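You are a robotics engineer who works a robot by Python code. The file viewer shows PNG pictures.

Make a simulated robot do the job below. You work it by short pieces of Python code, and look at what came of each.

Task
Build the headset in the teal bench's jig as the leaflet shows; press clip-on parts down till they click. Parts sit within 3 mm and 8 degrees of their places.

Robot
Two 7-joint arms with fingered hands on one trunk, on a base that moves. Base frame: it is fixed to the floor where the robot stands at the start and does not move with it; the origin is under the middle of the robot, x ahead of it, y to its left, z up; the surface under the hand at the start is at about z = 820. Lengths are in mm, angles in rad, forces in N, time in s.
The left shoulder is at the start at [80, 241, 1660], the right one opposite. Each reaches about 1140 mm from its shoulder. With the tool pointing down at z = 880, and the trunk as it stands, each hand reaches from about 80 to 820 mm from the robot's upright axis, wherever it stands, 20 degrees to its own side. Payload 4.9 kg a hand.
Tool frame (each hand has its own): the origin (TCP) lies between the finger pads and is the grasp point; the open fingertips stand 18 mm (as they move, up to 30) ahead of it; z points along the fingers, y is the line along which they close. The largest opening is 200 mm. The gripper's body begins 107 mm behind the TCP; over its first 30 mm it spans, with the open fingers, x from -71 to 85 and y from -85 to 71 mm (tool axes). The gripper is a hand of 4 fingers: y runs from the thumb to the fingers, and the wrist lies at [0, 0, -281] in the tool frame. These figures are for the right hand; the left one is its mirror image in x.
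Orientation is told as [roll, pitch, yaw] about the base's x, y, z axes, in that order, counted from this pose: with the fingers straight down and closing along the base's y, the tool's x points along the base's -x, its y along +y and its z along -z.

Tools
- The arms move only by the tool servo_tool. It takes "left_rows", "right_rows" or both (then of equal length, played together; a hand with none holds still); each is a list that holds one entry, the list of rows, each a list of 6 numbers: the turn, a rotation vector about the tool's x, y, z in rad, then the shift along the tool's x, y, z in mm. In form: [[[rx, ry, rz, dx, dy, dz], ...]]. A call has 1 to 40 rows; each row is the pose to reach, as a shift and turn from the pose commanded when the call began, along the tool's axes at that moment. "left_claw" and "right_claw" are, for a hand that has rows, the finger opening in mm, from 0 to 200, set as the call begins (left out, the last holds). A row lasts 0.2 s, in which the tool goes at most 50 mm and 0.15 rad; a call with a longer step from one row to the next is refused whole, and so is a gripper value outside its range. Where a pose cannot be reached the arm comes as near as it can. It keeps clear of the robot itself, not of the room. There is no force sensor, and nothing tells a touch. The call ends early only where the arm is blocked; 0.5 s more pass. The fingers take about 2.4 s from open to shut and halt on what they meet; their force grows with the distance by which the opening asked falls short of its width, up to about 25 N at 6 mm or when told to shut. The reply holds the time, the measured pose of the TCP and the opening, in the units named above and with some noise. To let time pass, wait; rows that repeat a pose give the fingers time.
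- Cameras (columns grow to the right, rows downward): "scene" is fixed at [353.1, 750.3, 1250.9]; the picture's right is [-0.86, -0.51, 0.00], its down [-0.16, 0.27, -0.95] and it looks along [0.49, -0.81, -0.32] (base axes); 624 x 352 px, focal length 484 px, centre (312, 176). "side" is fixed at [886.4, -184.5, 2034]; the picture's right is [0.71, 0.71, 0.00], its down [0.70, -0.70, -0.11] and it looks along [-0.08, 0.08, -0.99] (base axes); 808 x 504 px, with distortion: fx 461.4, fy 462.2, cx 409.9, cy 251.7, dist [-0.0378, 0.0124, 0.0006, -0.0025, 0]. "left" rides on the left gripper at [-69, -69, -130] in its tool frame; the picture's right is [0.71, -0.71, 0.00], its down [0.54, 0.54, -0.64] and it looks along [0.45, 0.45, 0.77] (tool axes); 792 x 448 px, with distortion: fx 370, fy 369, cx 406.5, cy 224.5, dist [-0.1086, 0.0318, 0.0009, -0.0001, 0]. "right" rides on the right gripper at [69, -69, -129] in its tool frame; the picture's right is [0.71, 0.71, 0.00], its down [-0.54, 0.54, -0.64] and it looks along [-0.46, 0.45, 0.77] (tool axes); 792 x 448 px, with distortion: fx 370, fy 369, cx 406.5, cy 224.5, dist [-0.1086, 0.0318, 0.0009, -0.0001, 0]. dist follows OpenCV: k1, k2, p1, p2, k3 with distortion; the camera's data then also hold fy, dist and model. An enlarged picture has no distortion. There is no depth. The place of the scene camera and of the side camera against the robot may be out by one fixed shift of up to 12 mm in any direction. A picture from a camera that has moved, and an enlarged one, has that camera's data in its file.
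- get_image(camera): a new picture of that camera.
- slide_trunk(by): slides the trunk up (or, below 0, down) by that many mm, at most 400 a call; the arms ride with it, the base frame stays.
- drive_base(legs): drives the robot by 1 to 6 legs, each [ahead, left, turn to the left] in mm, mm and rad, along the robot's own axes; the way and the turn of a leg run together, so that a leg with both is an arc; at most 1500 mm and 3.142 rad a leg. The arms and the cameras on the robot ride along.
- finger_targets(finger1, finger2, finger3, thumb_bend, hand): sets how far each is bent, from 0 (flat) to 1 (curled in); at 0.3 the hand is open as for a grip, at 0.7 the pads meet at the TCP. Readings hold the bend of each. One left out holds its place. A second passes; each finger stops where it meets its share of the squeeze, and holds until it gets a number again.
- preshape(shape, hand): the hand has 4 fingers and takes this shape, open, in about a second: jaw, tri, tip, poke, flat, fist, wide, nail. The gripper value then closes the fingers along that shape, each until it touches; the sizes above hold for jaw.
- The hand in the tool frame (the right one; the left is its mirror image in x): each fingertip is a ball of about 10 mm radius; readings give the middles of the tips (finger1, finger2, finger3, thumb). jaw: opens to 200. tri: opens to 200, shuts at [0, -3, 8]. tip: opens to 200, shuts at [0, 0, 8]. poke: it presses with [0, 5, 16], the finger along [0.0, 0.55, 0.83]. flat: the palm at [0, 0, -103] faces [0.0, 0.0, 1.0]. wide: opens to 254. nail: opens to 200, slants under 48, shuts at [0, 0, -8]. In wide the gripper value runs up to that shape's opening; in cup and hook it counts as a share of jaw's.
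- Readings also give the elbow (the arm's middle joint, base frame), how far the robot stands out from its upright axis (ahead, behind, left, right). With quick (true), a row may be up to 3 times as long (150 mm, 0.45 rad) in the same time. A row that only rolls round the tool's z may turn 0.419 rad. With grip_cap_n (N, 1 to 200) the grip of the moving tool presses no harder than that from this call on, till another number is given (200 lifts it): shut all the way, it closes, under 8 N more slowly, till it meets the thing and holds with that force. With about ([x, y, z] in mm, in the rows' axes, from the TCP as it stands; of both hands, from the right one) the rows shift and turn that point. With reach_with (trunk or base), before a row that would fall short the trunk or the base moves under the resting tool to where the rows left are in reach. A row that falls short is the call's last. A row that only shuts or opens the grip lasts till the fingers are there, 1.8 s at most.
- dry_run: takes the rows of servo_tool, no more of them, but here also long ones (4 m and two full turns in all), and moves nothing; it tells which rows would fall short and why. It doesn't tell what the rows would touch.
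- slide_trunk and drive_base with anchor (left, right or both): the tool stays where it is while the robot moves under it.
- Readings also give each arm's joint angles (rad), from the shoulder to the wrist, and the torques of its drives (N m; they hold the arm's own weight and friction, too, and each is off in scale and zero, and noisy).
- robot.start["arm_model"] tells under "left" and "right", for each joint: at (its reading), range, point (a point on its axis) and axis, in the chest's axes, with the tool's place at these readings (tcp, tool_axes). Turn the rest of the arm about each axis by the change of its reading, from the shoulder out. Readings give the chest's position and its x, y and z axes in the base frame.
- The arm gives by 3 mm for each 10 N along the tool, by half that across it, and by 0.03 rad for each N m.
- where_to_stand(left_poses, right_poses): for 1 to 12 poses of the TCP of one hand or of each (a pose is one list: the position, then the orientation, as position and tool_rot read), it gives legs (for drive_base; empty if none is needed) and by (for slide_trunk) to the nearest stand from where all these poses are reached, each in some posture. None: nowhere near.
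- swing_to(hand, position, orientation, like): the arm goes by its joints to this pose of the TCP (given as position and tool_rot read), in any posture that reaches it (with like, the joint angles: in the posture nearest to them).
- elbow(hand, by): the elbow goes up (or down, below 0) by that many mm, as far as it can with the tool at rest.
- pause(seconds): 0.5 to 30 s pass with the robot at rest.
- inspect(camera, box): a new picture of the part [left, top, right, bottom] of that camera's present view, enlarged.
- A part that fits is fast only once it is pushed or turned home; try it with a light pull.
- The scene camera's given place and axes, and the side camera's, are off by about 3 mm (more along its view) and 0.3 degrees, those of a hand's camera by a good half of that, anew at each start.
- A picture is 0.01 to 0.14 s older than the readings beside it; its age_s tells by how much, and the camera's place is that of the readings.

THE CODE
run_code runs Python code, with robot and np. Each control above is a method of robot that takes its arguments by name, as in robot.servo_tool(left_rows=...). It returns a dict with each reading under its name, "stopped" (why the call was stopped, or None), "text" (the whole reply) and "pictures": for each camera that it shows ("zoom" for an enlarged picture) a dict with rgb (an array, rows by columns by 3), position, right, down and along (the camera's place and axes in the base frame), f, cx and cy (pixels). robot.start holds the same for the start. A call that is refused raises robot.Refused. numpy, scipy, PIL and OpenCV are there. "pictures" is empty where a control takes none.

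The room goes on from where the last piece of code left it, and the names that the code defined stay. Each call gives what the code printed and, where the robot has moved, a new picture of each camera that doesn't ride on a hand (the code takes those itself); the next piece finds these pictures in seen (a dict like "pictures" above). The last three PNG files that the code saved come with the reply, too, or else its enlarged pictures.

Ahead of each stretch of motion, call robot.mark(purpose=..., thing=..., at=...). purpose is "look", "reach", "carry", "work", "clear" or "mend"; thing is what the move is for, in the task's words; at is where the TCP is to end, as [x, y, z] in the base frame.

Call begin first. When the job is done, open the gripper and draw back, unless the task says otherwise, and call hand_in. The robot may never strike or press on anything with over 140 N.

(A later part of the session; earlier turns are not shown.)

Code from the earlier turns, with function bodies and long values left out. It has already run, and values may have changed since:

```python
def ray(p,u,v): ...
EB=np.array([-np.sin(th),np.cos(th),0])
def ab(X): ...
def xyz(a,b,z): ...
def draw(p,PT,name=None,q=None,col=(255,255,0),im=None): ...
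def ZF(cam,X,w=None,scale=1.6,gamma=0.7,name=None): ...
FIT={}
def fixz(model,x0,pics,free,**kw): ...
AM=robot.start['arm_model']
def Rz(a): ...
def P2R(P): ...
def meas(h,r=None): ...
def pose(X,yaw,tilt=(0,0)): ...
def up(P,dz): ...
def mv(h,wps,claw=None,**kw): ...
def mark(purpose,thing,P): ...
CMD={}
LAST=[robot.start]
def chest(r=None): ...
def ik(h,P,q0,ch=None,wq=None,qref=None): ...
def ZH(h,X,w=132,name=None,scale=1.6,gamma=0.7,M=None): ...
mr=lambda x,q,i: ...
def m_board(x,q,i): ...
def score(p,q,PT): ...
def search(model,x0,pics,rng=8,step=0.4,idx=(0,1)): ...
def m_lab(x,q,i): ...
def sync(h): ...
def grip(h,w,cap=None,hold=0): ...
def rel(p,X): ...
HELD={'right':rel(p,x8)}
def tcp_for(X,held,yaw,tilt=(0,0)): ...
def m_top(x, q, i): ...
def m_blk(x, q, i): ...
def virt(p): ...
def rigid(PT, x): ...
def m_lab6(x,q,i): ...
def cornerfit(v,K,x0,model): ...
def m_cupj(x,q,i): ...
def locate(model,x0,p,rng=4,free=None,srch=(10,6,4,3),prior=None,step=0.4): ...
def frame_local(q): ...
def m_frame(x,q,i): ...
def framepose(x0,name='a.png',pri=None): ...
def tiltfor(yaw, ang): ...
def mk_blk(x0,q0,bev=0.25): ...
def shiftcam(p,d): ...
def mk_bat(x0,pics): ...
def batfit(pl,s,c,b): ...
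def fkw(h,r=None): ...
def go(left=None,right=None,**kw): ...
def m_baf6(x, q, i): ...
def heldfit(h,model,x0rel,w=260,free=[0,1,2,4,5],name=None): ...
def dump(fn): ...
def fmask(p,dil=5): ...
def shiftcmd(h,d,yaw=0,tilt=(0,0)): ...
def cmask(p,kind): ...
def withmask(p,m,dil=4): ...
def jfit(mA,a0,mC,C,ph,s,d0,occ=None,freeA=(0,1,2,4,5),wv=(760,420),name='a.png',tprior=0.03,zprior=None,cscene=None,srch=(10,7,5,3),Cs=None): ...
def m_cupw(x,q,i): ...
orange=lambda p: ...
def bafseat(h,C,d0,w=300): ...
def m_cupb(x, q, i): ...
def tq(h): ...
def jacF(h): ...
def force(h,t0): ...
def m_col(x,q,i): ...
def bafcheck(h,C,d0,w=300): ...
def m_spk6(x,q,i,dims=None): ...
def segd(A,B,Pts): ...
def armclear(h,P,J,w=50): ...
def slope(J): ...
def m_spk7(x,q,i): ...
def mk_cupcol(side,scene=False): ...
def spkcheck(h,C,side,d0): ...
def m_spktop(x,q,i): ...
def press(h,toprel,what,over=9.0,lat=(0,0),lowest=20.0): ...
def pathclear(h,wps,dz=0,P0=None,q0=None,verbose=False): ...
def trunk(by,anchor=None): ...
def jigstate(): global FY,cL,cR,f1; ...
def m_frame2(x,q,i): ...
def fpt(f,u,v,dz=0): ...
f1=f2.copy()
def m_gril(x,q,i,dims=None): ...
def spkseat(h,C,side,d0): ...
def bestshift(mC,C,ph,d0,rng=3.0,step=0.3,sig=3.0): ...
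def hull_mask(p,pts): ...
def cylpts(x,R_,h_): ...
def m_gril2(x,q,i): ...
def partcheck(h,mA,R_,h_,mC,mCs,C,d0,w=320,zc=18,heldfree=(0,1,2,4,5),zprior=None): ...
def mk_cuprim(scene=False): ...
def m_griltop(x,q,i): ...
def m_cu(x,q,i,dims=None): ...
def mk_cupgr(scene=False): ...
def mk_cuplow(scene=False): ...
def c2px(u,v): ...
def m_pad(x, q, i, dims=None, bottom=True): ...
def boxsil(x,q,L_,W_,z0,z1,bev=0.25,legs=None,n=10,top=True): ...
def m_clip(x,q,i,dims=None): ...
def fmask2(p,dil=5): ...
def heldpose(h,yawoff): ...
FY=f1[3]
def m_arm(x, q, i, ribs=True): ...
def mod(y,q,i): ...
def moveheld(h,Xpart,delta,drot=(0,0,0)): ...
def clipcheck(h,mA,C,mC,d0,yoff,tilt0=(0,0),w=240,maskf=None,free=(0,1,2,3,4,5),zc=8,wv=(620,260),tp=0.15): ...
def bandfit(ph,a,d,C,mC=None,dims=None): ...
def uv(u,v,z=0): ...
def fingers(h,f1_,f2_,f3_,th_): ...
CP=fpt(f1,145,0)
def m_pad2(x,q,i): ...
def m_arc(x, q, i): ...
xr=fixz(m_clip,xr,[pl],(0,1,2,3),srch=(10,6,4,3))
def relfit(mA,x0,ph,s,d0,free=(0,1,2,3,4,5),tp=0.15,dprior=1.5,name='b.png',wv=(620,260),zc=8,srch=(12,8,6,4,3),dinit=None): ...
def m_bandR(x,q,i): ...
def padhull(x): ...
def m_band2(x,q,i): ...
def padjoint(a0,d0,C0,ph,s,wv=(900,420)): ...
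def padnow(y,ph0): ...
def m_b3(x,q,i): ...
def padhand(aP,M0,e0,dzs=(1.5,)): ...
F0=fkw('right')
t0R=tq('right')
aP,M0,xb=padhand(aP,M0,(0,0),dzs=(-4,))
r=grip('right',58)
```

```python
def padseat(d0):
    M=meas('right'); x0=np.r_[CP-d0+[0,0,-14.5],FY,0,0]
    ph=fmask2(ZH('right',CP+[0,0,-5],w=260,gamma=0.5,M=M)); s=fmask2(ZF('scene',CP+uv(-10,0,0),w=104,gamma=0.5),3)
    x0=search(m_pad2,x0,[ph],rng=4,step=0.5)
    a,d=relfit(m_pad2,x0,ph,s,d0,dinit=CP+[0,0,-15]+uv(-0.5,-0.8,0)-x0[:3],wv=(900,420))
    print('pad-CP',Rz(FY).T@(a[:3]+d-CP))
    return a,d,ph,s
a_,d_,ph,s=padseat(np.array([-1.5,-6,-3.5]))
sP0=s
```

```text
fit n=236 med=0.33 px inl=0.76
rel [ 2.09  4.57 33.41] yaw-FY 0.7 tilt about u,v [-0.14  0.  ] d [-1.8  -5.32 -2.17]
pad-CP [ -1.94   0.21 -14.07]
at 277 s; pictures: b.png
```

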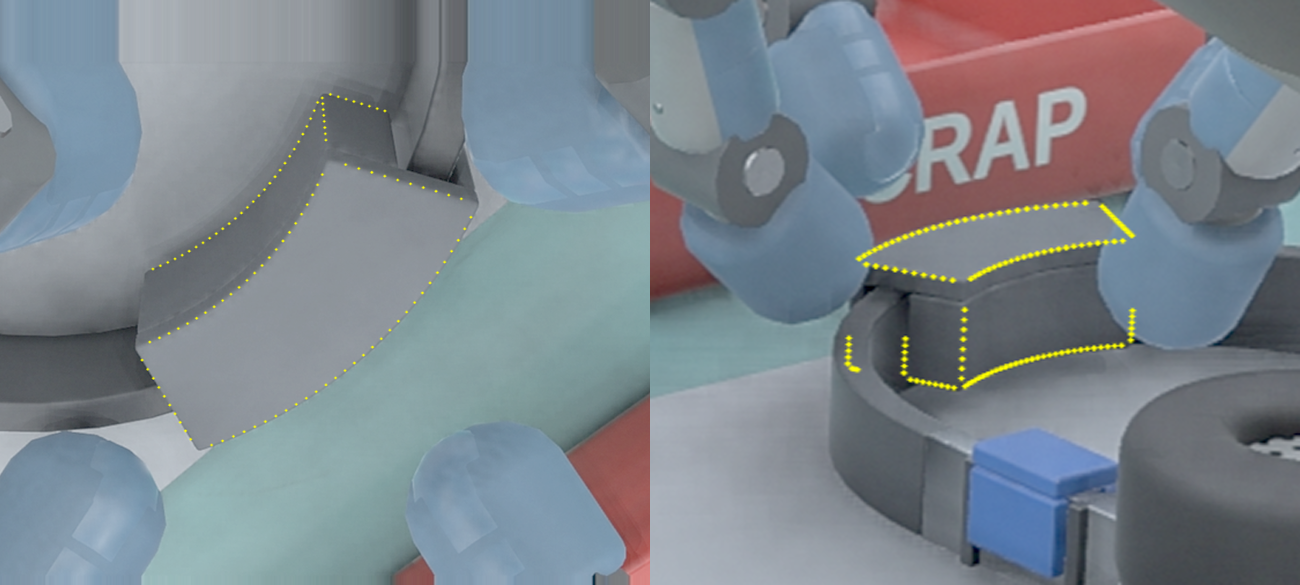

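```python
t0=press('right',14.5,'pad',over=11,lat=(2.0,2.0),lowest=22.5)
s=ZF('scene',CP+uv(-10,0,0),w=60,gamma=0.5,name='b.png');
```

```text
t277.7 right abz [850.18  63.78 875.5 ] yaw -116.7 err [-2.13  1.59 -1.16] [-0.  2.  6.] w 57.3 q [-0.14  0.16 -0.37  1.58  0.05 -1.7   0.37] chest z 1565.6
   fk-true [-8.36  3.19 -4.23]  read-true [-3.8   2.95 -6.97]
t280.0 right abz [850.18  63.78 875.3 ] yaw -116.7 err [-2.13  1.59 -1.36] [-0.  2.  6.] w 0.0 q [-0.14  0.16 -0.37  1.58  0.05 -1.7   0.37] chest z 1565.6
   fk-true [-7.83  3.39 -4.21]  read-true [-3.8   2.95 -7.17]
[[13.1, -0.4, 11.1], [0.1, 11.8, 9.4], [-12.8, 0.4, 10.7], [-0.2, -9.3, 9.3]]
t281.1 right abz [850.54  63.06 868.5 ] yaw -116.7 err [-2.13  0.79  6.84] [-2.  2.  7.] w 0.0 q [-0.15  0.16 -0.37  1.56  0.05 -1.68  0.37] chest z 1565.9
   fk-true [-7.82  2.1   3.35]  read-true [-3.44  2.23  1.03]
dz fk -7.437491983700625 force (np.float64(-15.014232491513058), array([ 11.3 ,   0.5 , -21.99])) [[10.9, 1.3, 9.1], [0.0, 9.1, 9.5], [-10.5, 1.1, 8.8], [0.0, -6.4, 8.2]]
at 281 s; pictures: scene, side, b.png
```

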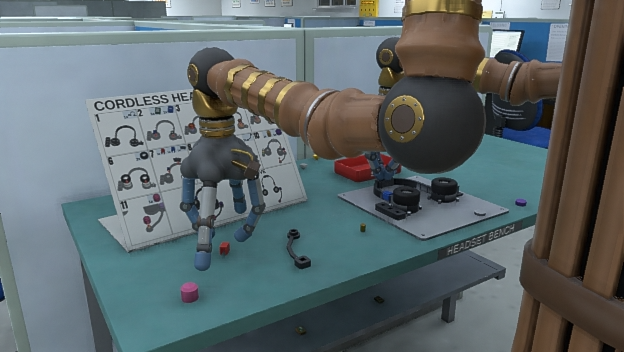

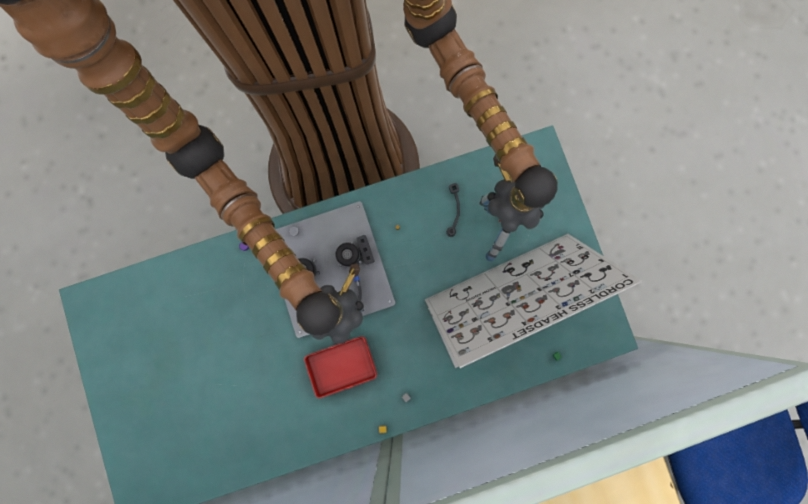

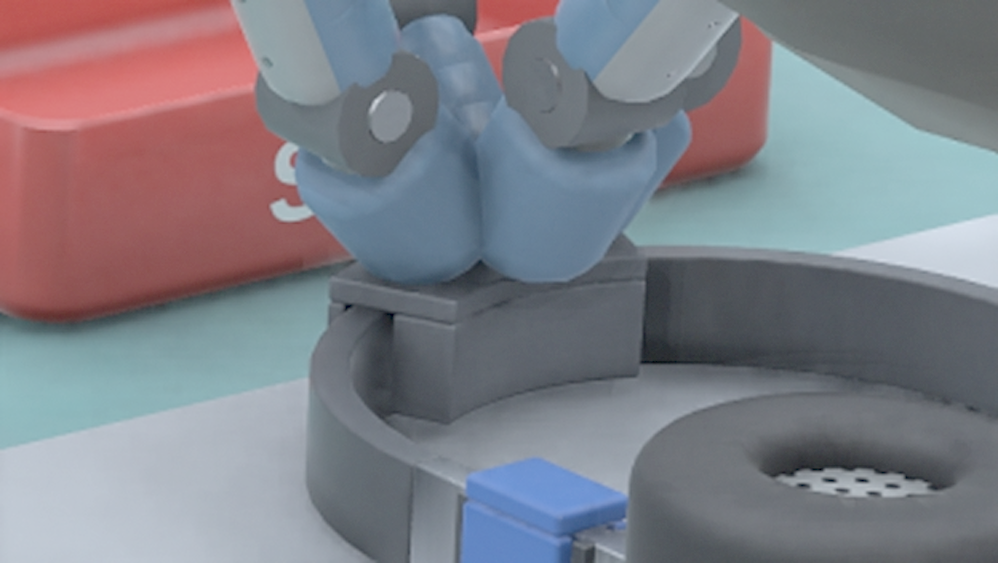

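```python
print(np.array(AM['right']['range']).round(2).T); print(np.array(AM['left']['range']).round(2).T)
print(LAST[0]['text'][-900:])
c,CA_=chest()
for h,nm,yaws in (('right','grey',(-98.5,-8.5)),('right','yellow',(-129.5,-39.5)),('left','grey',(-98.5,-8.5)),('left','yellow',(-129.5,-39.5)),('left','green',(-101.5,-11.5))):
    for yw in yaws:
        for tl in (0,6,12):
            out=[]
            for dz in (0,-30,-60,-90,-130,-180):
                X=FIT[nm][:3].copy(); X[2]=843
                P=pose(X,np.radians(yw),tuple((np.radians(-tl)*EB)[:2]))
                q,e,J=ik(h,P,np.array(LAST[0][h+'_joint angles']),ch=(c+[0,0,dz],CA_))
                out.append('%d:e%.0f q4 %.2f q6 %.2f'%(dz,e,q[3],q[5]))
            print(h,nm,yw,tl,ab(P2R(P)[:,2]).round(2),out)
```

```text
[[-1.87 -1.15 -2.57  0.03 -2.86 -2.01 -3.  ]
 [ 1.87  2.16  2.57  2.57  2.86  2.01  3.  ]]
[[-1.87 -1.15 -2.57  0.03 -2.86 -2.01 -3.  ]
 [ 1.87  2.16  2.57  2.57  2.86  2.01  3.  ]]
oint angles: [-0.36, -0.319, 0.747, 1.951, 0.222, -1.709, -0.852]
left_joint torques: [-1.01, 2.8, 6.89, 9.35, -0.24, 0.31, -0.41]
left_elbow: [502.5, 263.1, 1132.1]
right_position: [790.2, -320.9, 868.5]
right_tool_rot: [0.034, 0.003, -2.036]
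right_width: 0.0
right_shape: jaw
right_bend: [0.69, 0.7, 0.69, 0.7]
right_fingertips: [[10.9, 1.3, 9.1], [0.0, 9.1, 9.5], [-10.5, 1.1, 8.8], [0.0, -6.4, 8.2]]
right_joint angles: [-0.147, 0.164, -0.372, 1.562, 0.051, -1.679, 0.367]
right_joint torques: [-0.72, 12.63, 3.38, 6.46, 0.31, 0.09, -0.2]
right_elbow: [366.1, -276.9, 1133.4]
right joints allow a turn about the tool's z of: [2.618, -3.491]
trunk travel left (down, up): [-583.0, 257.0]
robot x, y, heading: [339.7, 6.6, -0.621]
stands out: [627.0, 300.0, 524.0, 328.0]
chest position: [337.8, 4.7, 1565.9]
chest axes: [[0.8138, -0.5812, -0.0009], [0.5812, 0.8138, -0.001], [0.0013, 0.0003, 1.0]]
right grey -98.5 0 [ 0.  0. -1.] ['0:e42 q4 0.19 q6 -1.06', '-30:e30 q4 0.19 q6 -1.12', '-60:e20 q4 0.19 q6 -1.17', '-90:e10 q4 0.19 q6 -1.23', '-130:e0 q4 0.33 q6 -1.37', '-180:e0 q4 0.61 q6 -1.56']
right grey -98.5 6 [ 0.1  -0.   -0.99] ['0:e24 q4 0.19 q6 -0.99', '-30:e12 q4 0.19 q6 -1.05', '-60:e1 q4 0.20 q6 -1.11', '-90:e0 q4 0.52 q6 -1.31', '-130:e0 q4 0.70 q6 -1.44', '-180:e0 q4 0.84 q6 -1.57']
right grey -98.5 12 [ 0.21 -0.   -0.98] ['0:e7 q4 0.19 q6 -0.92', '-30:e0 q4 0.45 q6 -1.09', '-60:e0 q4 0.64 q6 -1.22', '-90:e0 q4 0.76 q6 -1.32', '-130:e0 q4 0.88 q6 -1.42', '-180:e0 q4 1.00 q6 -1.54']
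right grey -8.5 0 [ 0.  0. -1.] ['0:e42 q4 0.19 q6 -1.05', '-30:e30 q4 0.19 q6 -1.11', '-60:e20 q4 0.19 q6 -1.17', '-90:e10 q4 0.19 q6 -1.22', '-130:e0 q4 0.33 q6 -1.36', '-180:e0 q4 0.61 q6 -1.55']
right grey -8.5 6 [ 0.1  -0.   -0.99] ['0:e24 q4 0.19 q6 -0.98', '-30:e12 q4 0.19 q6 -1.04', '-60:e1 q4 0.20 q6 -1.11', '-90:e0 q4 0.52 q6 -1.30', '-130:e0 q4 0.70 q6 -1.42', '-180:e0 q4 0.84 q6 -1.54']
right grey -8.5 12 [ 0.21 -0.   -0.98] ['0:e7 q4 0.19 q6 -0.91', '-30:e0 q4 0.45 q6 -1.08', '-60:e0 q4 0.64 q6 -1.21', '-90:e0 q4 0.76 q6 -1.30', '-130:e0 q4 0.88 q6 -1.40', '-180:e0 q4 1.00 q6 -1.51']
right yellow -129.5 0 [ 0.  0. -1.] ['0:e65 q4 0.19 q6 -1.03', '-30:e54 q4 0.19 q6 -1.08', '-60:e44 q4 0.19 q6 -1.13', '-90:e34 q4 0.19 q6 -1.18', '-130:e23 q4 0.19 q6 -1.25', '-180:e10 q4 0.19 q6 -1.34']
right yellow -129.5 6 [ 0.1  -0.   -0.99] ['0:e47 q4 0.19 q6 -0.95', '-30:e35 q4 0.19 q6 -1.00', '-60:e25 q4 0.19 q6 -1.06', '-90:e15 q4 0.19 q6 -1.12', '-130:e3 q4 0.19 q6 -1.19', '-180:e0 q4 0.54 q6 -1.43']
right yellow -129.5 12 [ 0.21 -0.   -0.98] ['0:e30 q4 0.19 q6 -0.87', '-30:e18 q4 0.19 q6 -0.93', '-60:e6 q4 0.19 q6 -0.99', '-90:e0 q4 0.41 q6 -1.15', '-130:e0 q4 0.64 q6 -1.31', '-180:e0 q4 0.79 q6 -1.44']
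right yellow -39.5 0 [ 0.  0. -1.] ['0:e65 q4 0.19 q6 -1.01', '-30:e54 q4 0.19 q6 -1.06', '-60:e44 q4 0.19 q6 -1.12', '-90:e34 q4 0.19 q6 -1.18', '-130:e23 q4 0.19 q6 -1.25', '-180:e10 q4 0.19 q6 -1.34']
right yellow -39.5 6 [ 0.1  -0.   -0.99] ['0:e47 q4 0.19 q6 -0.94', '-30:e35 q4 0.19 q6 -1.00', '-60:e25 q4 0.19 q6 -1.05', '-90:e15 q4 0.19 q6 -1.11', '-130:e3 q4 0.19 q6 -1.19', '-180:e0 q4 0.55 q6 -1.42']
right yellow -39.5 12 [ 0.21 -0.   -0.98] ['0:e30 q4 0.19 q6 -0.87', '-30:e18 q4 0.19 q6 -0.93', '-60:e6 q4 0.19 q6 -0.99', '-90:e0 q4 0.41 q6 -1.14', '-130:e0 q4 0.64 q6 -1.29', '-180:e0 q4 0.80 q6 -1.43']
left grey -98.5 0 [ 0.  0. -1.] ['0:e0 q4 0.50 q6 -1.27', '-30:e0 q4 0.68 q6 -1.38', '-60:e0 q4 0.80 q6 -1.48', '-90:e0 q4 0.90 q6 -1.56', '-130:e0 q4 1.00 q6 -1.65', '-180:e0 q4 1.10 q6 -1.76']
left grey -98.5 6 [ 0.1  -0.   -0.99] ['0:e0 q4 0.75 q6 -1.27', '-30:e0 q4 0.87 q6 -1.36', '-60:e0 q4 0.96 q6 -1.44', '-90:e0 q4 1.05 q6 -1.51', '-130:e0 q4 1.14 q6 -1.60', '-180:e0 q4 1.23 q6 -1.71']
left grey -98.5 12 [ 0.21 -0.   -0.98] ['0:e0 q4 0.90 q6 -1.22', '-30:e0 q4 1.00 q6 -1.30', '-60:e0 q4 1.09 q6 -1.38', '-90:e0 q4 1.16 q6 -1.45', '-130:e0 q4 1.25 q6 -1.54', '-180:e0 q4 1.34 q6 -1.64']
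left grey -8.5 0 [ 0.  0. -1.] ['0:e0 q4 0.50 q6 -1.25', '-30:e0 q4 0.68 q6 -1.36', '-60:e0 q4 0.80 q6 -1.45', '-90:e0 q4 0.90 q6 -1.52', '-130:e0 q4 1.00 q6 -1.61', '-180:e0 q4 1.10 q6 -1.71']
left grey -8.5 6 [ 0.1  -0.   -0.99] ['0:e0 q4 0.75 q6 -1.24', '-30:e0 q4 0.87 q6 -1.32', '-60:e0 q4 0.96 q6 -1.40', '-90:e0 q4 1.05 q6 -1.47', '-130:e0 q4 1.14 q6 -1.55', '-180:e0 q4 1.23 q6 -1.65']
left grey -8.5 12 [ 0.21 -0.   -0.98] ['0:e0 q4 0.90 q6 -1.18', '-30:e0 q4 1.00 q6 -1.26', '-60:e0 q4 1.09 q6 -1.33', '-90:e0 q4 1.16 q6 -1.40', '-130:e0 q4 1.25 q6 -1.48', '-180:e0 q4 1.34 q6 -1.58']
left yellow -129.5 0 [ 0.  0. -1.] ['0:e47 q4 0.19 q6 -1.06', '-30:e35 q4 0.19 q6 -1.11', '-60:e25 q4 0.19 q6 -1.17', '-90:e15 q4 0.19 q6 -1.22', '-130:e4 q4 0.19 q6 -1.29', '-180:e0 q4 0.52 q6 -1.52']
left yellow -129.5 6 [ 0.1  -0.   -0.99] ['0:e30 q4 0.19 q6 -0.98', '-30:e18 q4 0.19 q6 -1.04', '-60:e7 q4 0.19 q6 -1.10', '-90:e0 q4 0.38 q6 -1.24', '-130:e0 q4 0.62 q6 -1.40', '-180:e0 q4 0.78 q6 -1.53']
left yellow -129.5 12 [ 0.21 -0.   -0.98] ['0:e13 q4 0.19 q6 -0.91', '-30:e1 q4 0.20 q6 -0.97', '-60:e0 q4 0.53 q6 -1.16', '-90:e0 q4 0.68 q6 -1.27', '-130:e0 q4 0.82 q6 -1.38', '-180:e0 q4 0.94 q6 -1.50']
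left yellow -39.5 0 [ 0.  0. -1.] ['0:e47 q4 0.19 q6 -1.04', '-30:e35 q4 0.19 q6 -1.10', '-60:e25 q4 0.19 q6 -1.15', '-90:e15 q4 0.19 q6 -1.21', '-130:e4 q4 0.19 q6 -1.29', '-180:e0 q4 0.52 q6 -1.50']
left yellow -39.5 6 [ 0.1  -0.   -0.99] ['0:e30 q4 0.19 q6 -0.96', '-30:e18 q4 0.19 q6 -1.03', '-60:e7 q4 0.19 q6 -1.09', '-90:e0 q4 0.38 q6 -1.23', '-130:e0 q4 0.62 q6 -1.38', '-180:e0 q4 0.78 q6 -1.50']
left yellow -39.5 12 [ 0.21 -0.   -0.98] ['0:e13 q4 0.19 q6 -0.90', '-30:e1 q4 0.20 q6 -0.97', '-60:e0 q4 0.53 q6 -1.15', '-90:e0 q4 0.68 q6 -1.24', '-130:e0 q4 0.82 q6 -1.35', '-180:e0 q4 0.94 q6 -1.46']
left green -101.5 0 [ 0.  0. -1.] ['0:e0 q4 0.42 q6 -1.23', '-30:e0 q4 0.63 q6 -1.36', '-60:e0 q4 0.76 q6 -1.46', '-90:e0 q4 0.86 q6 -1.54', '-130:e0 q4 0.97 q6 -1.64', '-180:e0 q4 1.08 q6 -1.75']
left green -101.5 6 [ 0.1  -0.   -0.99] ['0:e0 q4 0.71 q6 -1.26', '-30:e0 q4 0.84 q6 -1.35', '-60:e0 q4 0.94 q6 -1.43', '-90:e0 q4 1.02 q6 -1.50', '-130:e0 q4 1.12 q6 -1.60', '-180:e0 q4 1.21 q6 -1.70']
left green -101.5 12 [ 0.21 -0.   -0.98] ['0:e0 q4 0.88 q6 -1.22', '-30:e0 q4 0.98 q6 -1.30', '-60:e0 q4 1.07 q6 -1.38', '-90:e0 q4 1.15 q6 -1.45', '-130:e0 q4 1.23 q6 -1.54', '-180:e0 q4 1.32 q6 -1.65']
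left green -11.5 0 [ 0.  0. -1.] ['0:e0 q4 0.42 q6 -1.22', '-30:e0 q4 0.63 q6 -1.34', '-60:e0 q4 0.76 q6 -1.43', '-90:e0 q4 0.86 q6 -1.51', '-130:e0 q4 0.97 q6 -1.60', '-180:e0 q4 1.08 q6 -1.70']
left green -11.5 6 [ 0.1  -0.   -0.99] ['0:e0 q4 0.71 q6 -1.23', '-30:e0 q4 0.84 q6 -1.32', '-60:e0 q4 0.94 q6 -1.40', '-90:e0 q4 1.02 q6 -1.47', '-130:e0 q4 1.12 q6 -1.56', '-180:e0 q4 1.21 q6 -1.66']
left green -11.5 12 [ 0.21 -0.   -0.98] ['0:e0 q4 0.88 q6 -1.19', '-30:e0 q4 0.98 q6 -1.27', '-60:e0 q4 1.07 q6 -1.34', '-90:e0 q4 1.15 q6 -1.41', '-130:e0 q4 1.23 q6 -1.50', '-180:e0 q4 1.32 q6 -1.60']
at 281 s; pictures: none, as the robot has not moved
```

```python
sync('right'); CMD['right'][2]-=6.5
PW=pose(xyz(800,-270,1010),np.radians(-116),tuple((np.radians(-12)*EB)[:2]))
wR=[(up(CMD['right'],45),15,20),(PW,45,0)]
q=pathclear('right',wR)
print(rel({'M':meas('left')},xr[:3]))
mark('reach','red clip',up(CMD['left'],-22))
wL=[(shiftcmd('left',P2R(CMD['left'])@np.array([0.5,0.5,22.0])),6,0)]
r=go(left=wL,right=wR,rc=50,grip_cap_n=9.0)
ph=ZH('left',xr[:3]+[0,0,8],w=240,gamma=0.6)
x=locate(m_clip,np.r_[xr[:4],0,0],fmask2(ph),rng=3,free=(0,1,2,3))
print(rel(ph,x[:3]),np.degrees(x[3]-ph['M'][5])%180,r['left_fingertips'])
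draw(ph,m_clip(x,ph,0),name='a.png');
```

```text
12 rows {'fore': 258, 'wrist': 249, 'neck': 207, 'hand': 127, 'cam': 199, 'wall_hand': 299, 'wall_cam': 417, '-err': -0.0} q [ 0.27  0.04 -0.02  2.03  0.09 -1.88 -0.38]
[ 1.22  1.3  46.41]
t284.0 left abz [742.5  536.37 849.2 ] yaw -155.6 err [-3.02  1.16  3.2 ] [-4.  1.  3.] w 109.5 q [-0.36 -0.32  0.74  1.91  0.22 -1.66 -0.85] chest z 1566.3
t284.0 right abz [ 800.31 -271.57 1010.4 ] yaw -116.0 err [-0.42 -1.55  0.4 ] [-0.  2. -0.] w 49.3 q [ 0.26  0.03 -0.01  2.05  0.09 -1.89 -0.38] chest z 1566.3
   fk-true [-10.19  -2.12  -0.77]  read-true [-6.72 -3.35 -2.59]
   fk-true [-8.88  0.97 -1.25]  read-true [-3.13  0.66 -5.07]
  fit n=55 med=0.30 px inl=0.91
[ 1.7   0.5  27.46] 89.79383288155759 [[-27.6, 0.3, 7.9], [-0.2, 113.1, 7.5], [27.2, -0.5, 7.6], [0.4, -122.8, 3.9]]
at 284 s; pictures: scene, side, a.png
```

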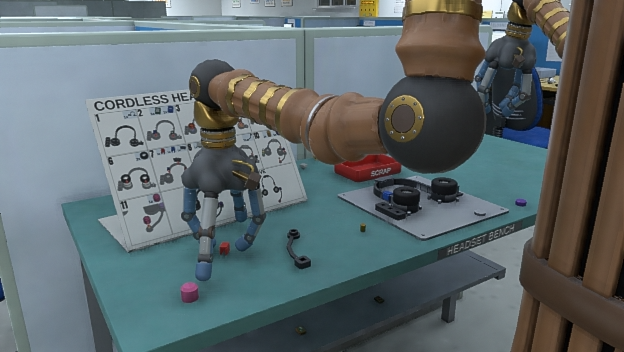

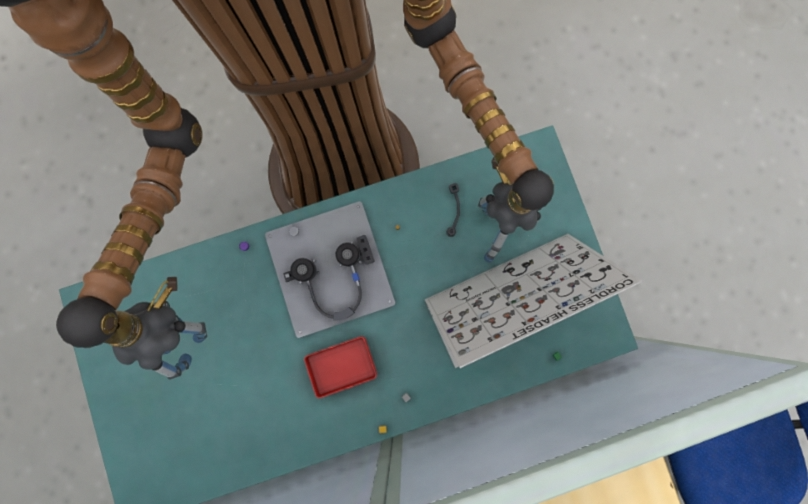

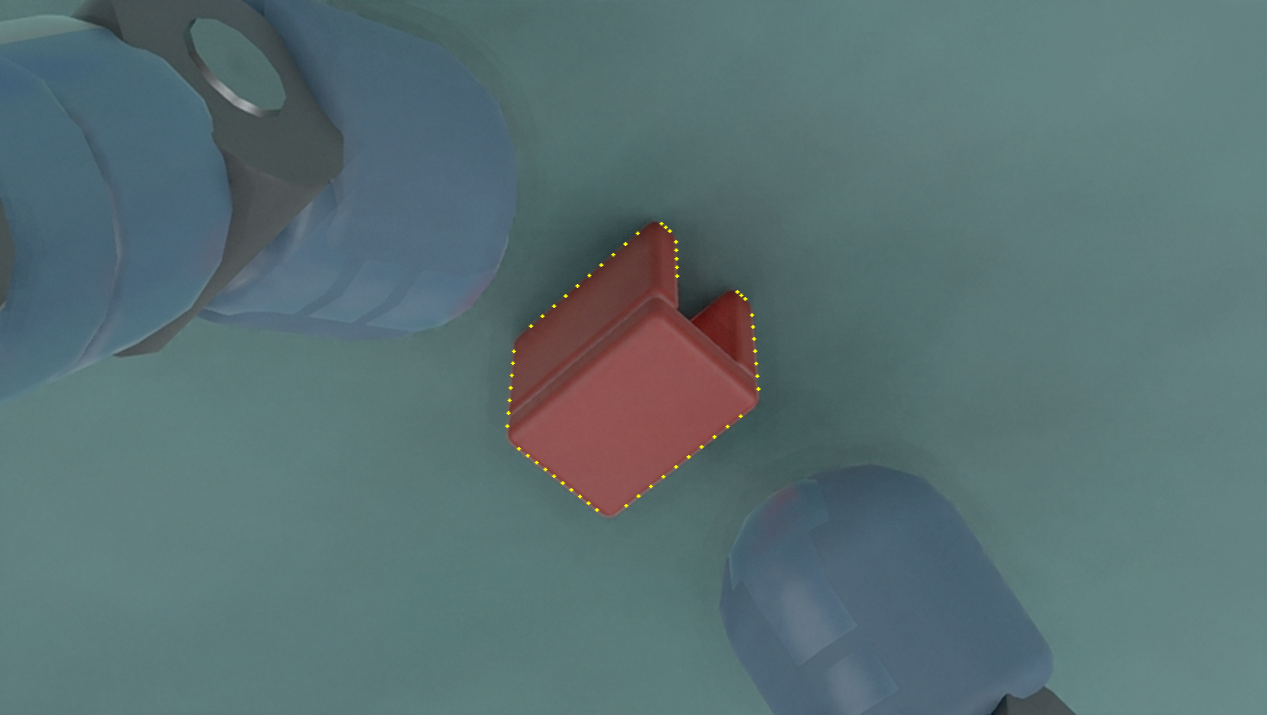

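```python
F0=fkw('left')
r=mv('left',[(shiftcmd('left',P2R(CMD['left'])@np.array([0.8,0.3,2.8])),4,0)])
print('fk',P2R(CMD['left']).T@(fkw('left')-F0)[:3])
ph=ZH('left',xr[:3]+[0,0,8],w=240,gamma=0.6)
x=locate(m_clip,np.r_[x[:4],0,0],fmask2(ph),rng=3,free=(0,1,2,3)); rr=rel(ph,x[:3]); print(rr)
if 22.8<rr[2]<25.2:
    r=fingers('left',0.78,0.28,0.78,0.3)
    ph=ZH('left',xr[:3]+[0,0,8],w=240,gamma=0.6,name='a.png')
```

```text
t284.7 left abz [744.38 537.08 845.  ] yaw -155.6 err [-1.87  0.9   1.8 ] [-4.  1.  3.] w 109.5 q [-0.36 -0.32  0.74  1.9   0.22 -1.66 -0.85] chest z 1566.3
   fk-true [-10.61  -2.03  -1.66]  read-true [-5.58 -3.07 -3.99]
fk [ 0.6  -0.08  3.69]
  fit n=55 med=0.52 px inl=0.98
[ 0.43  0.04 23.28]
t286.0 [[-15.1, 0.4, 4.1], [-0.2, 113.1, 7.5], [14.7, 0.2, 4.7], [0.3, -118.5, 6.3]] [0.7, 0.28, 0.69, 0.3]
at 286 s; pictures: scene, side, a.png
```

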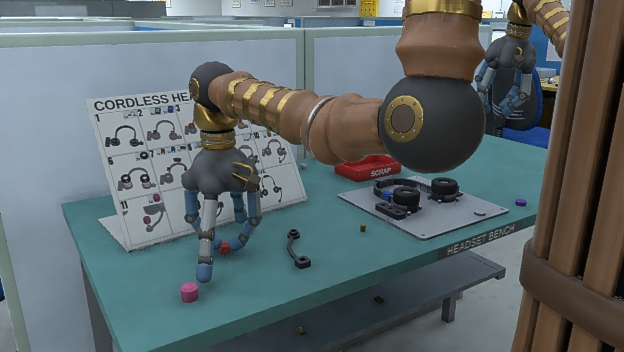

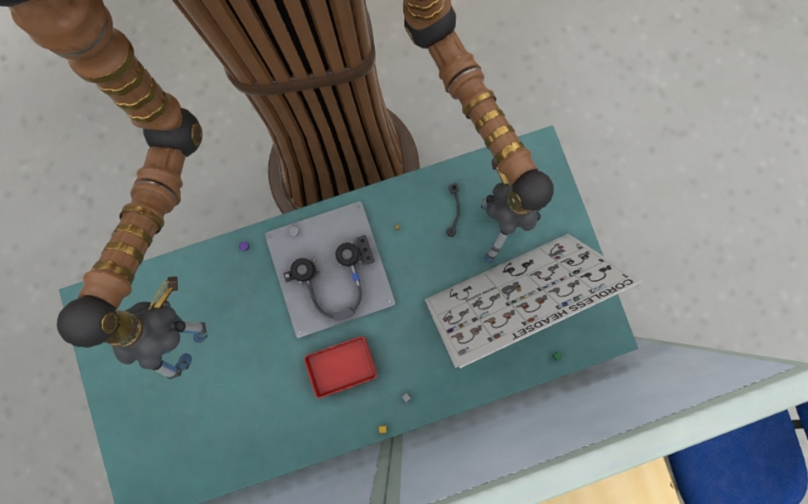

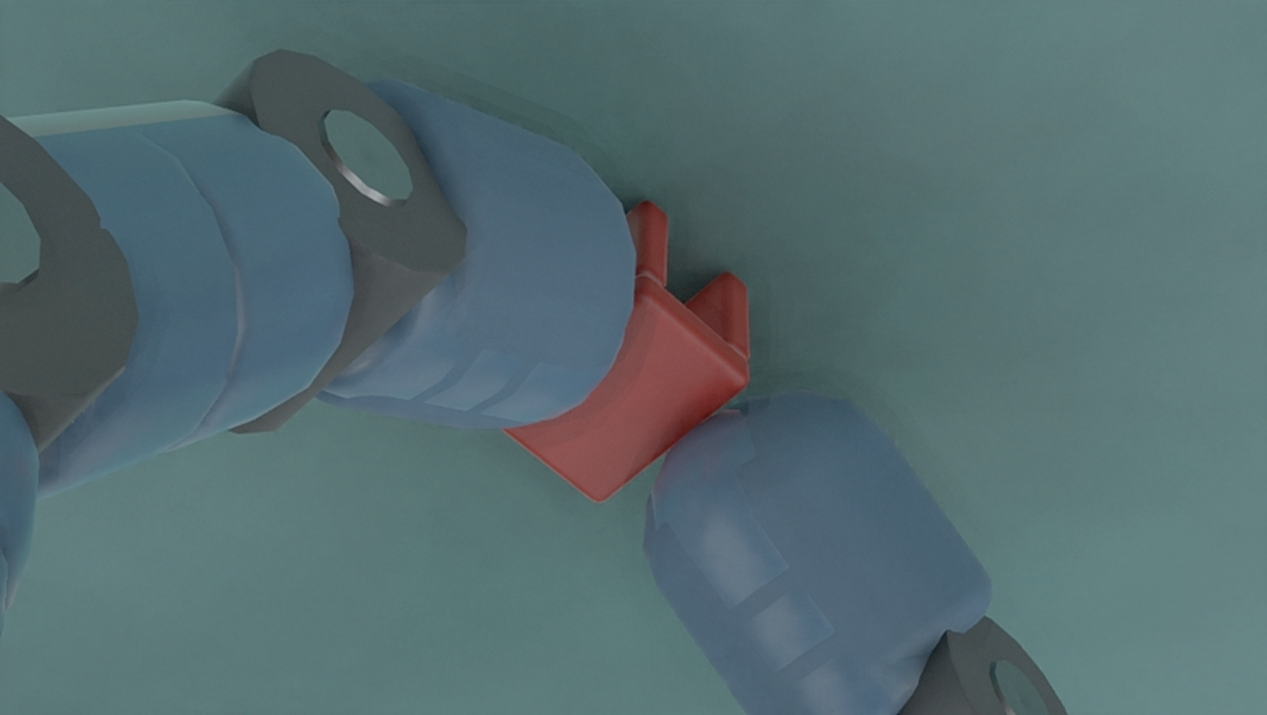

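```python
x2=locate(m_clip,np.r_[x[:4],0,0],fmask2(ph),rng=2,free=(0,1,2,3)); print(rel(ph,x2[:3]),np.degrees(x2[3]-ph['M'][5])%180)
draw(ph,m_clip(x2,ph,0),name='a.png')
s=ZF('scene',FIT['red'][:3]+[0,0,0],w=60,gamma=0.6,name='b.png')
print(LAST[0]['left_fingertips'],LAST[0]['left_bend'])
```

```text
fit n=38 med=0.38 px inl=0.89
[-0.88  0.61 24.39] 89.76153078056217
[[-15.1, 0.4, 4.1], [-0.2, 113.1, 7.5], [14.7, 0.2, 4.7], [0.3, -118.5, 6.3]] [0.7, 0.28, 0.69, 0.3]
at 286 s; pictures: a.png, b.png
```

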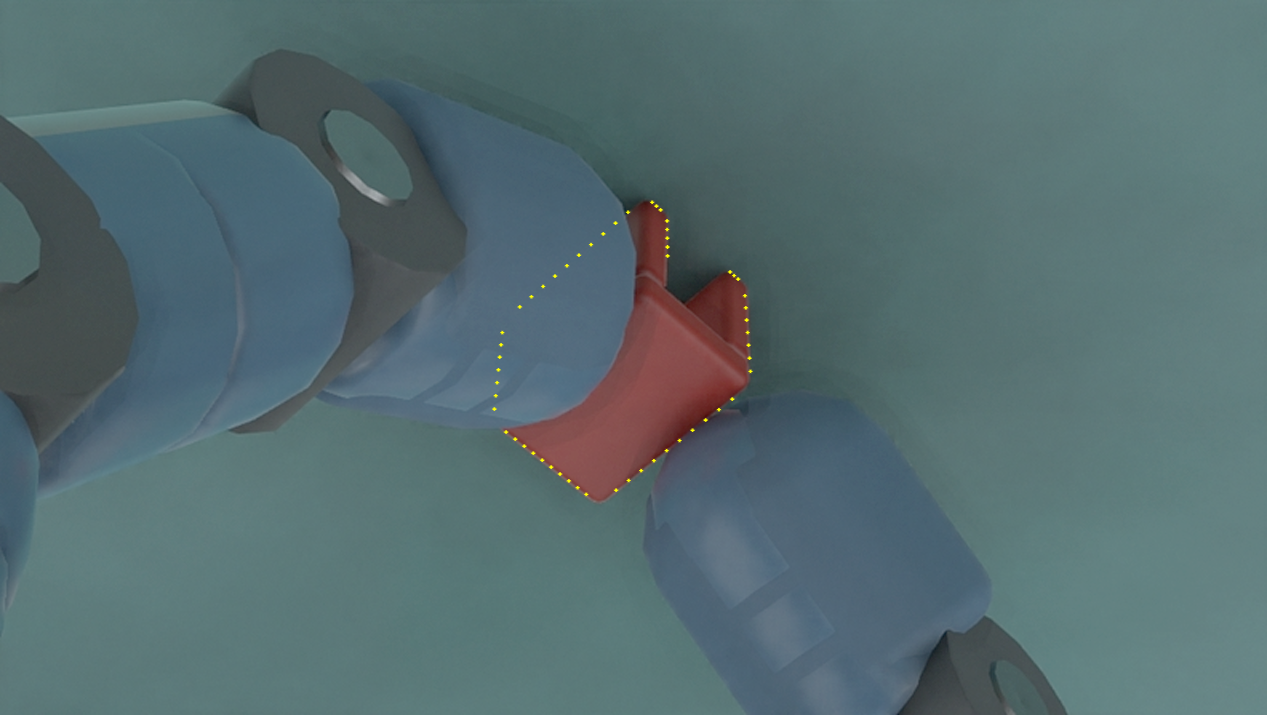

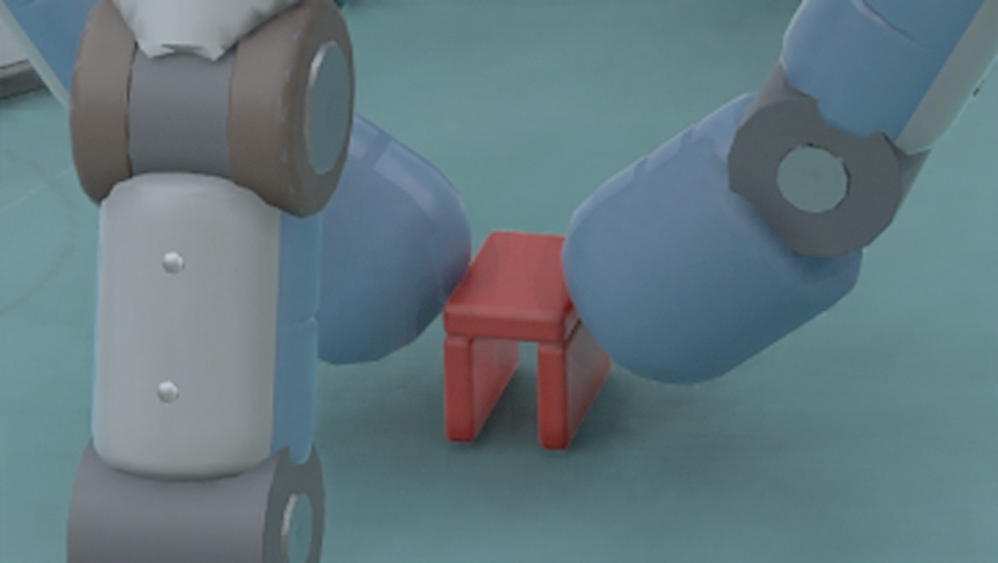

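```python
CRd=fpt(f1,60,-60)
HELD['left']=np.array([-0.4,0.4,24.0])
mark('carry','red clip',CRd+[0,0,30])
r=mv('left',[(up(CMD['left'],22),6,0)])
x0=heldpose('left',np.radians(89.8))
ph=fmask2(ZH('left',x0[:3],w=240,gamma=0.6))
x2=locate(m_clip,x0,ph,rng=2,free=(0,1,2,3,4,5)); print(rel(ph,x2[:3]),np.degrees(x2[3]-ph['M'][5])%180,np.degrees(x2[4:6]))
draw(ph,m_clip(x2,ph,0),name='a.png')
s=ZF('scene',FIT['red'][:3]+[0,0,20],w=60,gamma=0.6,name='b.png')
print(LAST[0]['left_fingertips'],LAST[0]['left_bend'])
```

```text
t287.3 left abz [742.41 538.11 866.2 ] yaw -155.6 err [-3.17  2.7   1.  ] [-4.  1.  3.] w 104.2 q [-0.35 -0.32  0.74  1.95  0.22 -1.71 -0.85] chest z 1566.3
   fk-true [-12.16  -1.63  -2.66]  read-true [-7.55 -2.03 -4.79]
Traceback (most recent call last):
  File "code199", line 7, in <module>
    x2=locate(m_clip,x0,ph,rng=2,free=(0,1,2,3,4,5)); print(rel(ph,x2[:3]),np.degrees(x2[3]-ph['M'][5])%180,np.degrees(x2[4:6]))
  File "code63", line 7, in locate
    return fixz(model,x,[p],free,srch=srch)
  File "code20", line 19, in fixz
    return full(efit(lambda y,q,i:model(full(y),q,i),x0[list(free)],pics,**kw))
                ~~~~^^^^^^^^^^^^^^^^^^^^^^^^^^^^^^^^^^^^^^^^^^^^^^^^^^^^^^^^^^
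ValueError: operands could not be broadcast together with shapes (40,2) (55,2)
at 287 s; pictures: scene, side, 683_zoom.png
```

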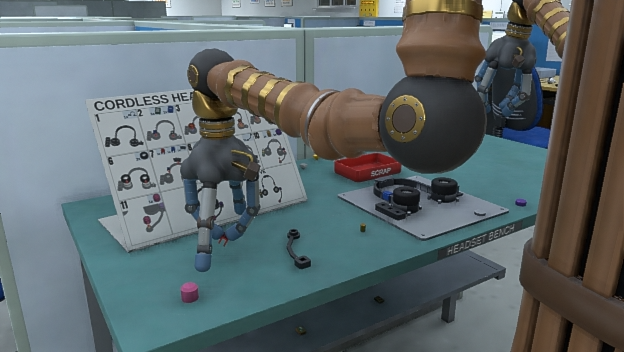

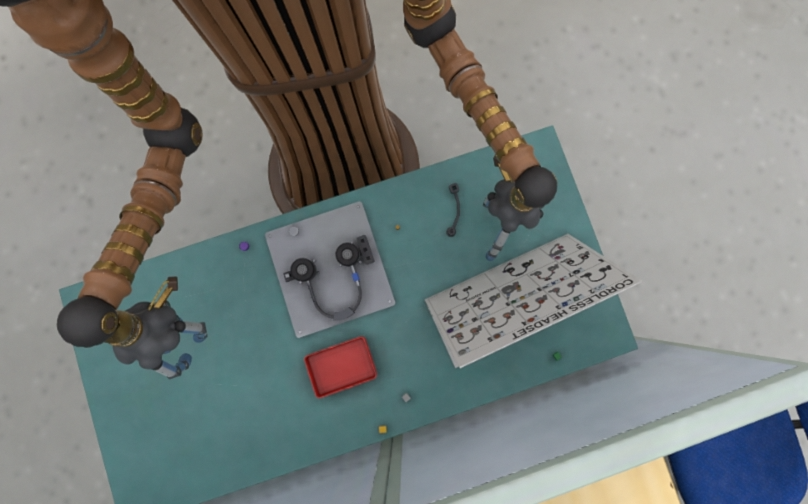

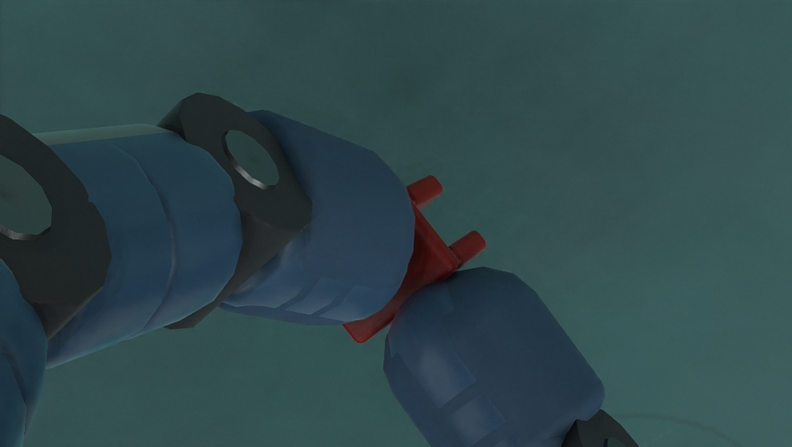

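```python
s=ZF('scene',FIT['red'][:3]+[0,0,15],w=60,gamma=0.6,name='b.png')
ph=fmask2(ZH('left',x0[:3],w=200,gamma=0.5,name='a.png'))
print(LAST[0]['left_fingertips'],LAST[0]['left_bend'])
```

```text
[[-11.3, 0.5, 4.5], [-0.2, 113.1, 7.5], [11.8, -0.1, 3.0], [0.3, -118.5, 6.3]] [0.71, 0.28, 0.71, 0.3]
at 287 s; pictures: b.png, a.png
```

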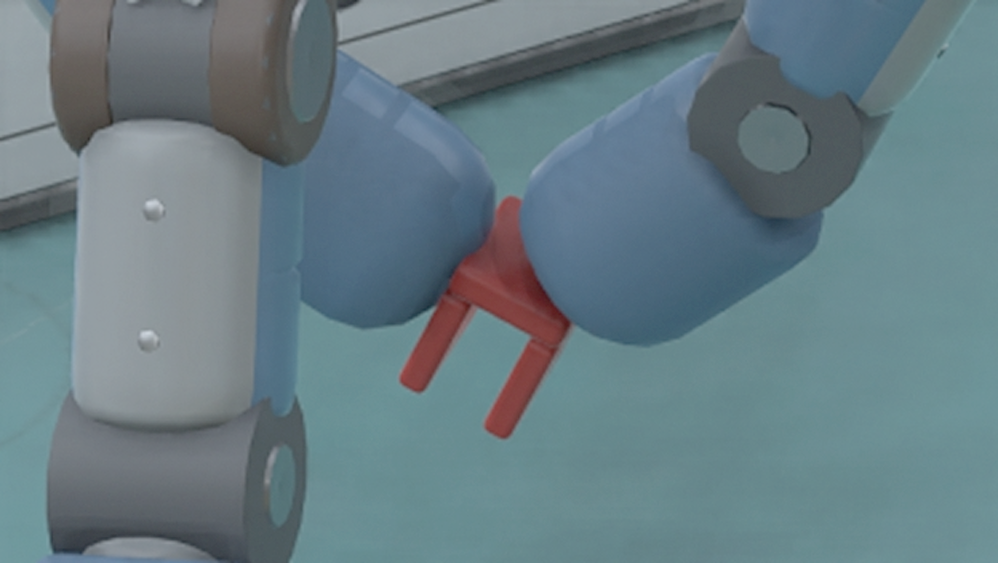

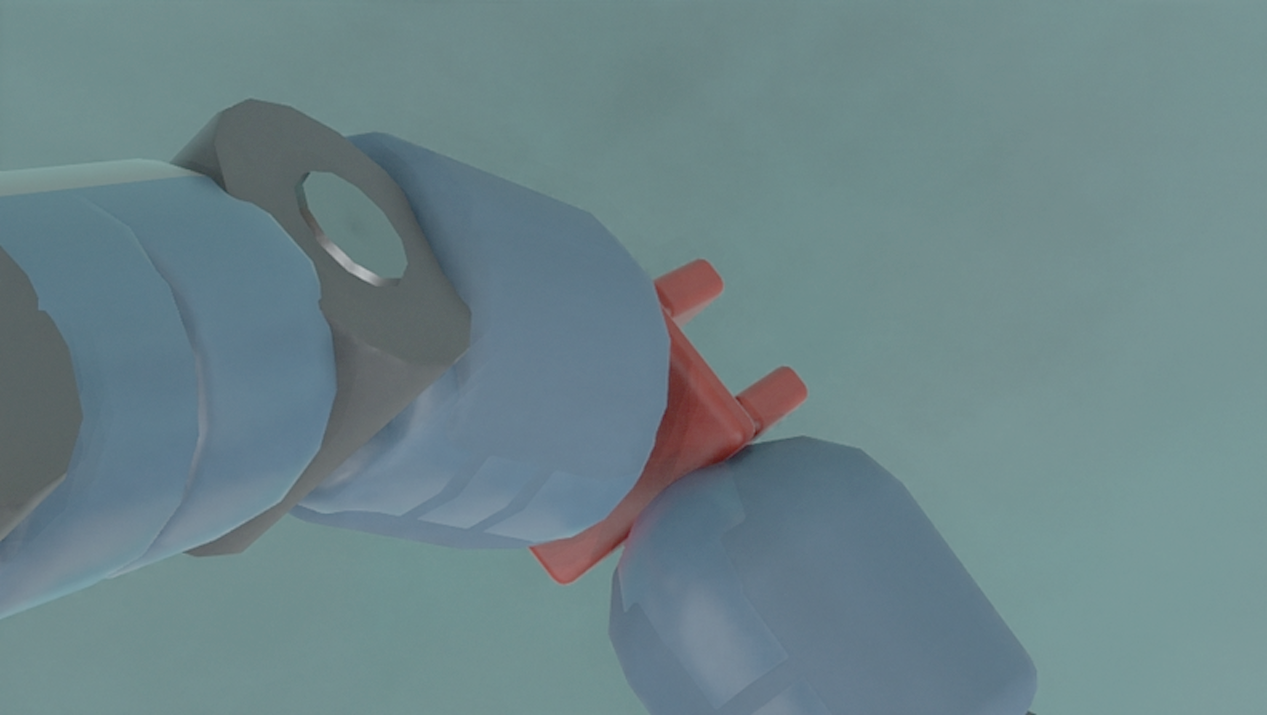

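```python
Rl=P2R(CMD['left']); ty=Rl[:,1]; tx=Rl[:,0]
Xr0=np.r_[FIT['red'][:2],820.0]
print('cam side',(s['position']-Xr0)@ty)
def onplane(p,u,v,X0,n):
    o,d=ray(p,u,v); return o+d*((X0-o)@n)/(d@n)
sg=np.sign((s['position']-Xr0)@ty); X0=Xr0+sg*9.8*ty
for nm,(u,v) in dict(lowleg_out=(507,440),lowleg_in=(484,428),hileg_in=(421,395),hileg_out=(398,382),top_l=(461,262),top_r=(571,321)).items():
    X=onplane(s,u,v,X0,ty); print(nm,((X-Xr0)@tx).round(1),(X[2]-820).round(1))
print(fkw('left'),meas('left'),CMD['left'])
```

```text
cam side -778.0138060702767
lowleg_out -3.1 17.3
lowleg_in -0.5 18.6
hileg_in 6.3 22.2
hileg_out 8.9 23.7
top_l 0.8 38.6
top_r -11.1 32.2
[900.14 155.21 868.33  -0.01  -0.    -2.71] [904.1  152.8  866.2   -0.     0.    -2.71] [907.27 150.1  865.2    0.     0.    -2.72]
at 287 s; pictures: none, as the robot has not moved
```

```python
mark('mend','red clip',up(CMD['left'],-18))
PL0=CMD['left'].copy()
M=meas('left'); pin=M[:3]+P2R(M)@np.array([0,0,8.0])
drot=-np.radians(17)*ty; drot[2]=0
Q=moveheld('left',pin,np.array([0,0,-18.0]),drot)
print(P2R(Q)[:,2]@tx)
Q1=moveheld('left',pin,np.array([0,0,-12.0]),drot*0.8)
r=mv('left',[(Q1,4,0),(Q,3,0)])
s=ZF('scene',FIT['red'][:3]+[0,0,0],w=60,gamma=0.6,name='b.png')
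print(LAST[0]['left_fingertips'],LAST[0]['left_bend'])
```

```text
-0.2923717047227368
t292.9 left abz [745.28 539.76 849.8 ] yaw -155.4 err [-2.    1.94  2.95] [-2. -5.  5.] w 104.2 q [-0.34 -0.07  0.97  1.71  0.19 -1.94 -1.12] chest z 1565.8
   fk-true [-10.81  -1.01  -2.27]  read-true [-6.16 -2.19 -2.84]
[[-11.3, 0.5, 4.5], [-0.2, 113.1, 7.5], [11.8, -0.1, 3.0], [0.3, -118.5, 6.3]] [0.71, 0.28, 0.71, 0.3]
at 293 s; pictures: scene, side, b.png
```

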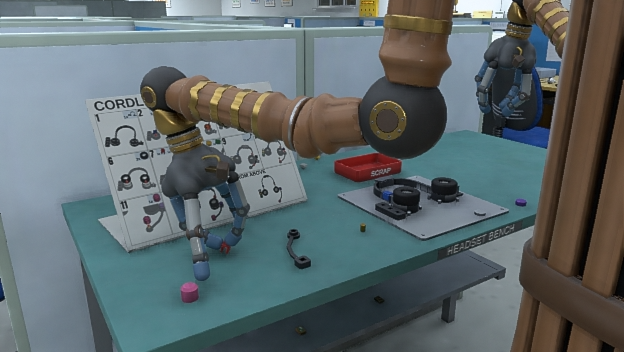

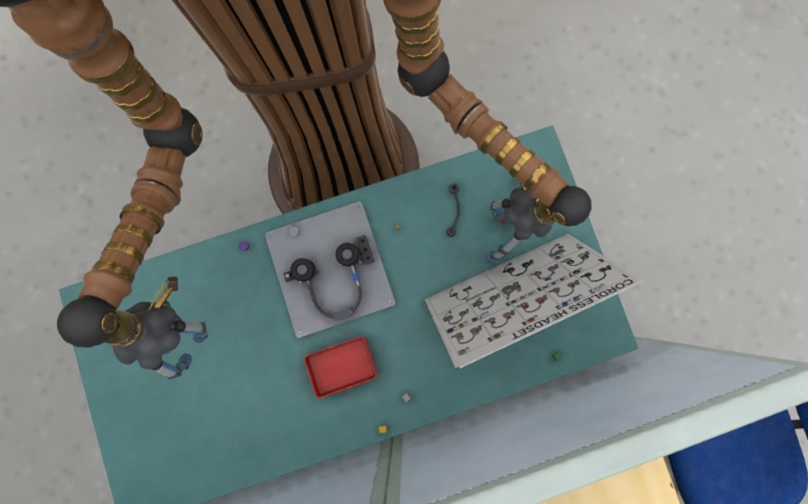

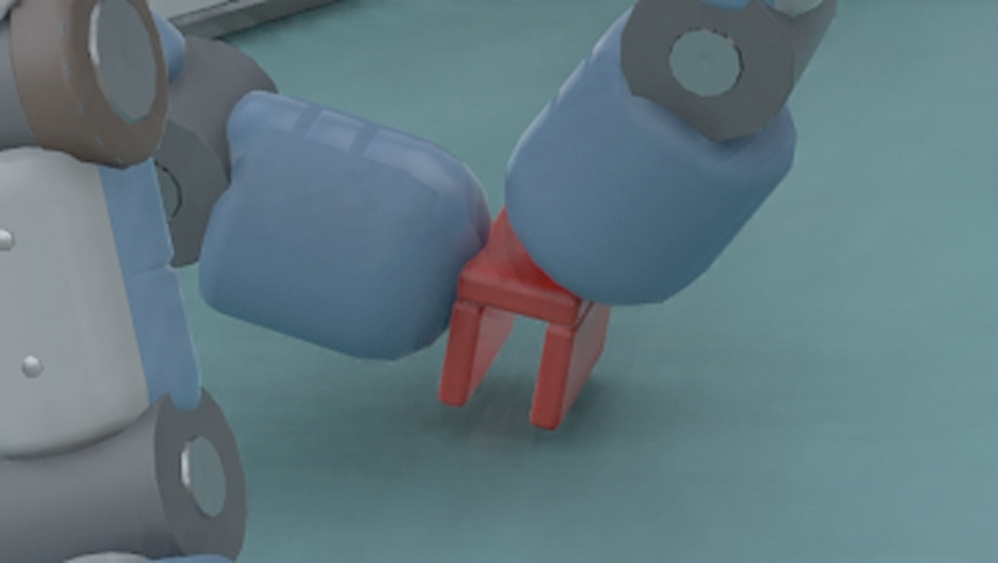

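```python
r=mv('left',[(up(CMD['left'],-2.2),3,0)])
r=fingers('left',0.665,0.28,0.665,0.3)
s=ZF('scene',FIT['red'][:3]+[0,0,0],w=60,gamma=0.6,name='b.png')
```

```text
t293.4 left abz [745.24 541.19 847.  ] yaw -155.4 err [-1.4   3.24  2.35] [-2. -5.  5.] w 104.2 q [-0.34 -0.08  0.97  1.71  0.19 -1.93 -1.12] chest z 1565.8
   fk-true [-11.91  -1.    -2.15]  read-true [-6.2  -0.76 -3.44]
t294.7 [[-18.3, 0.5, 6.8], [-0.2, 113.1, 7.5], [18.7, -0.9, 6.5], [0.3, -118.5, 6.3]] [0.67, 0.28, 0.67, 0.3]
at 295 s; pictures: scene, side, b.png
```

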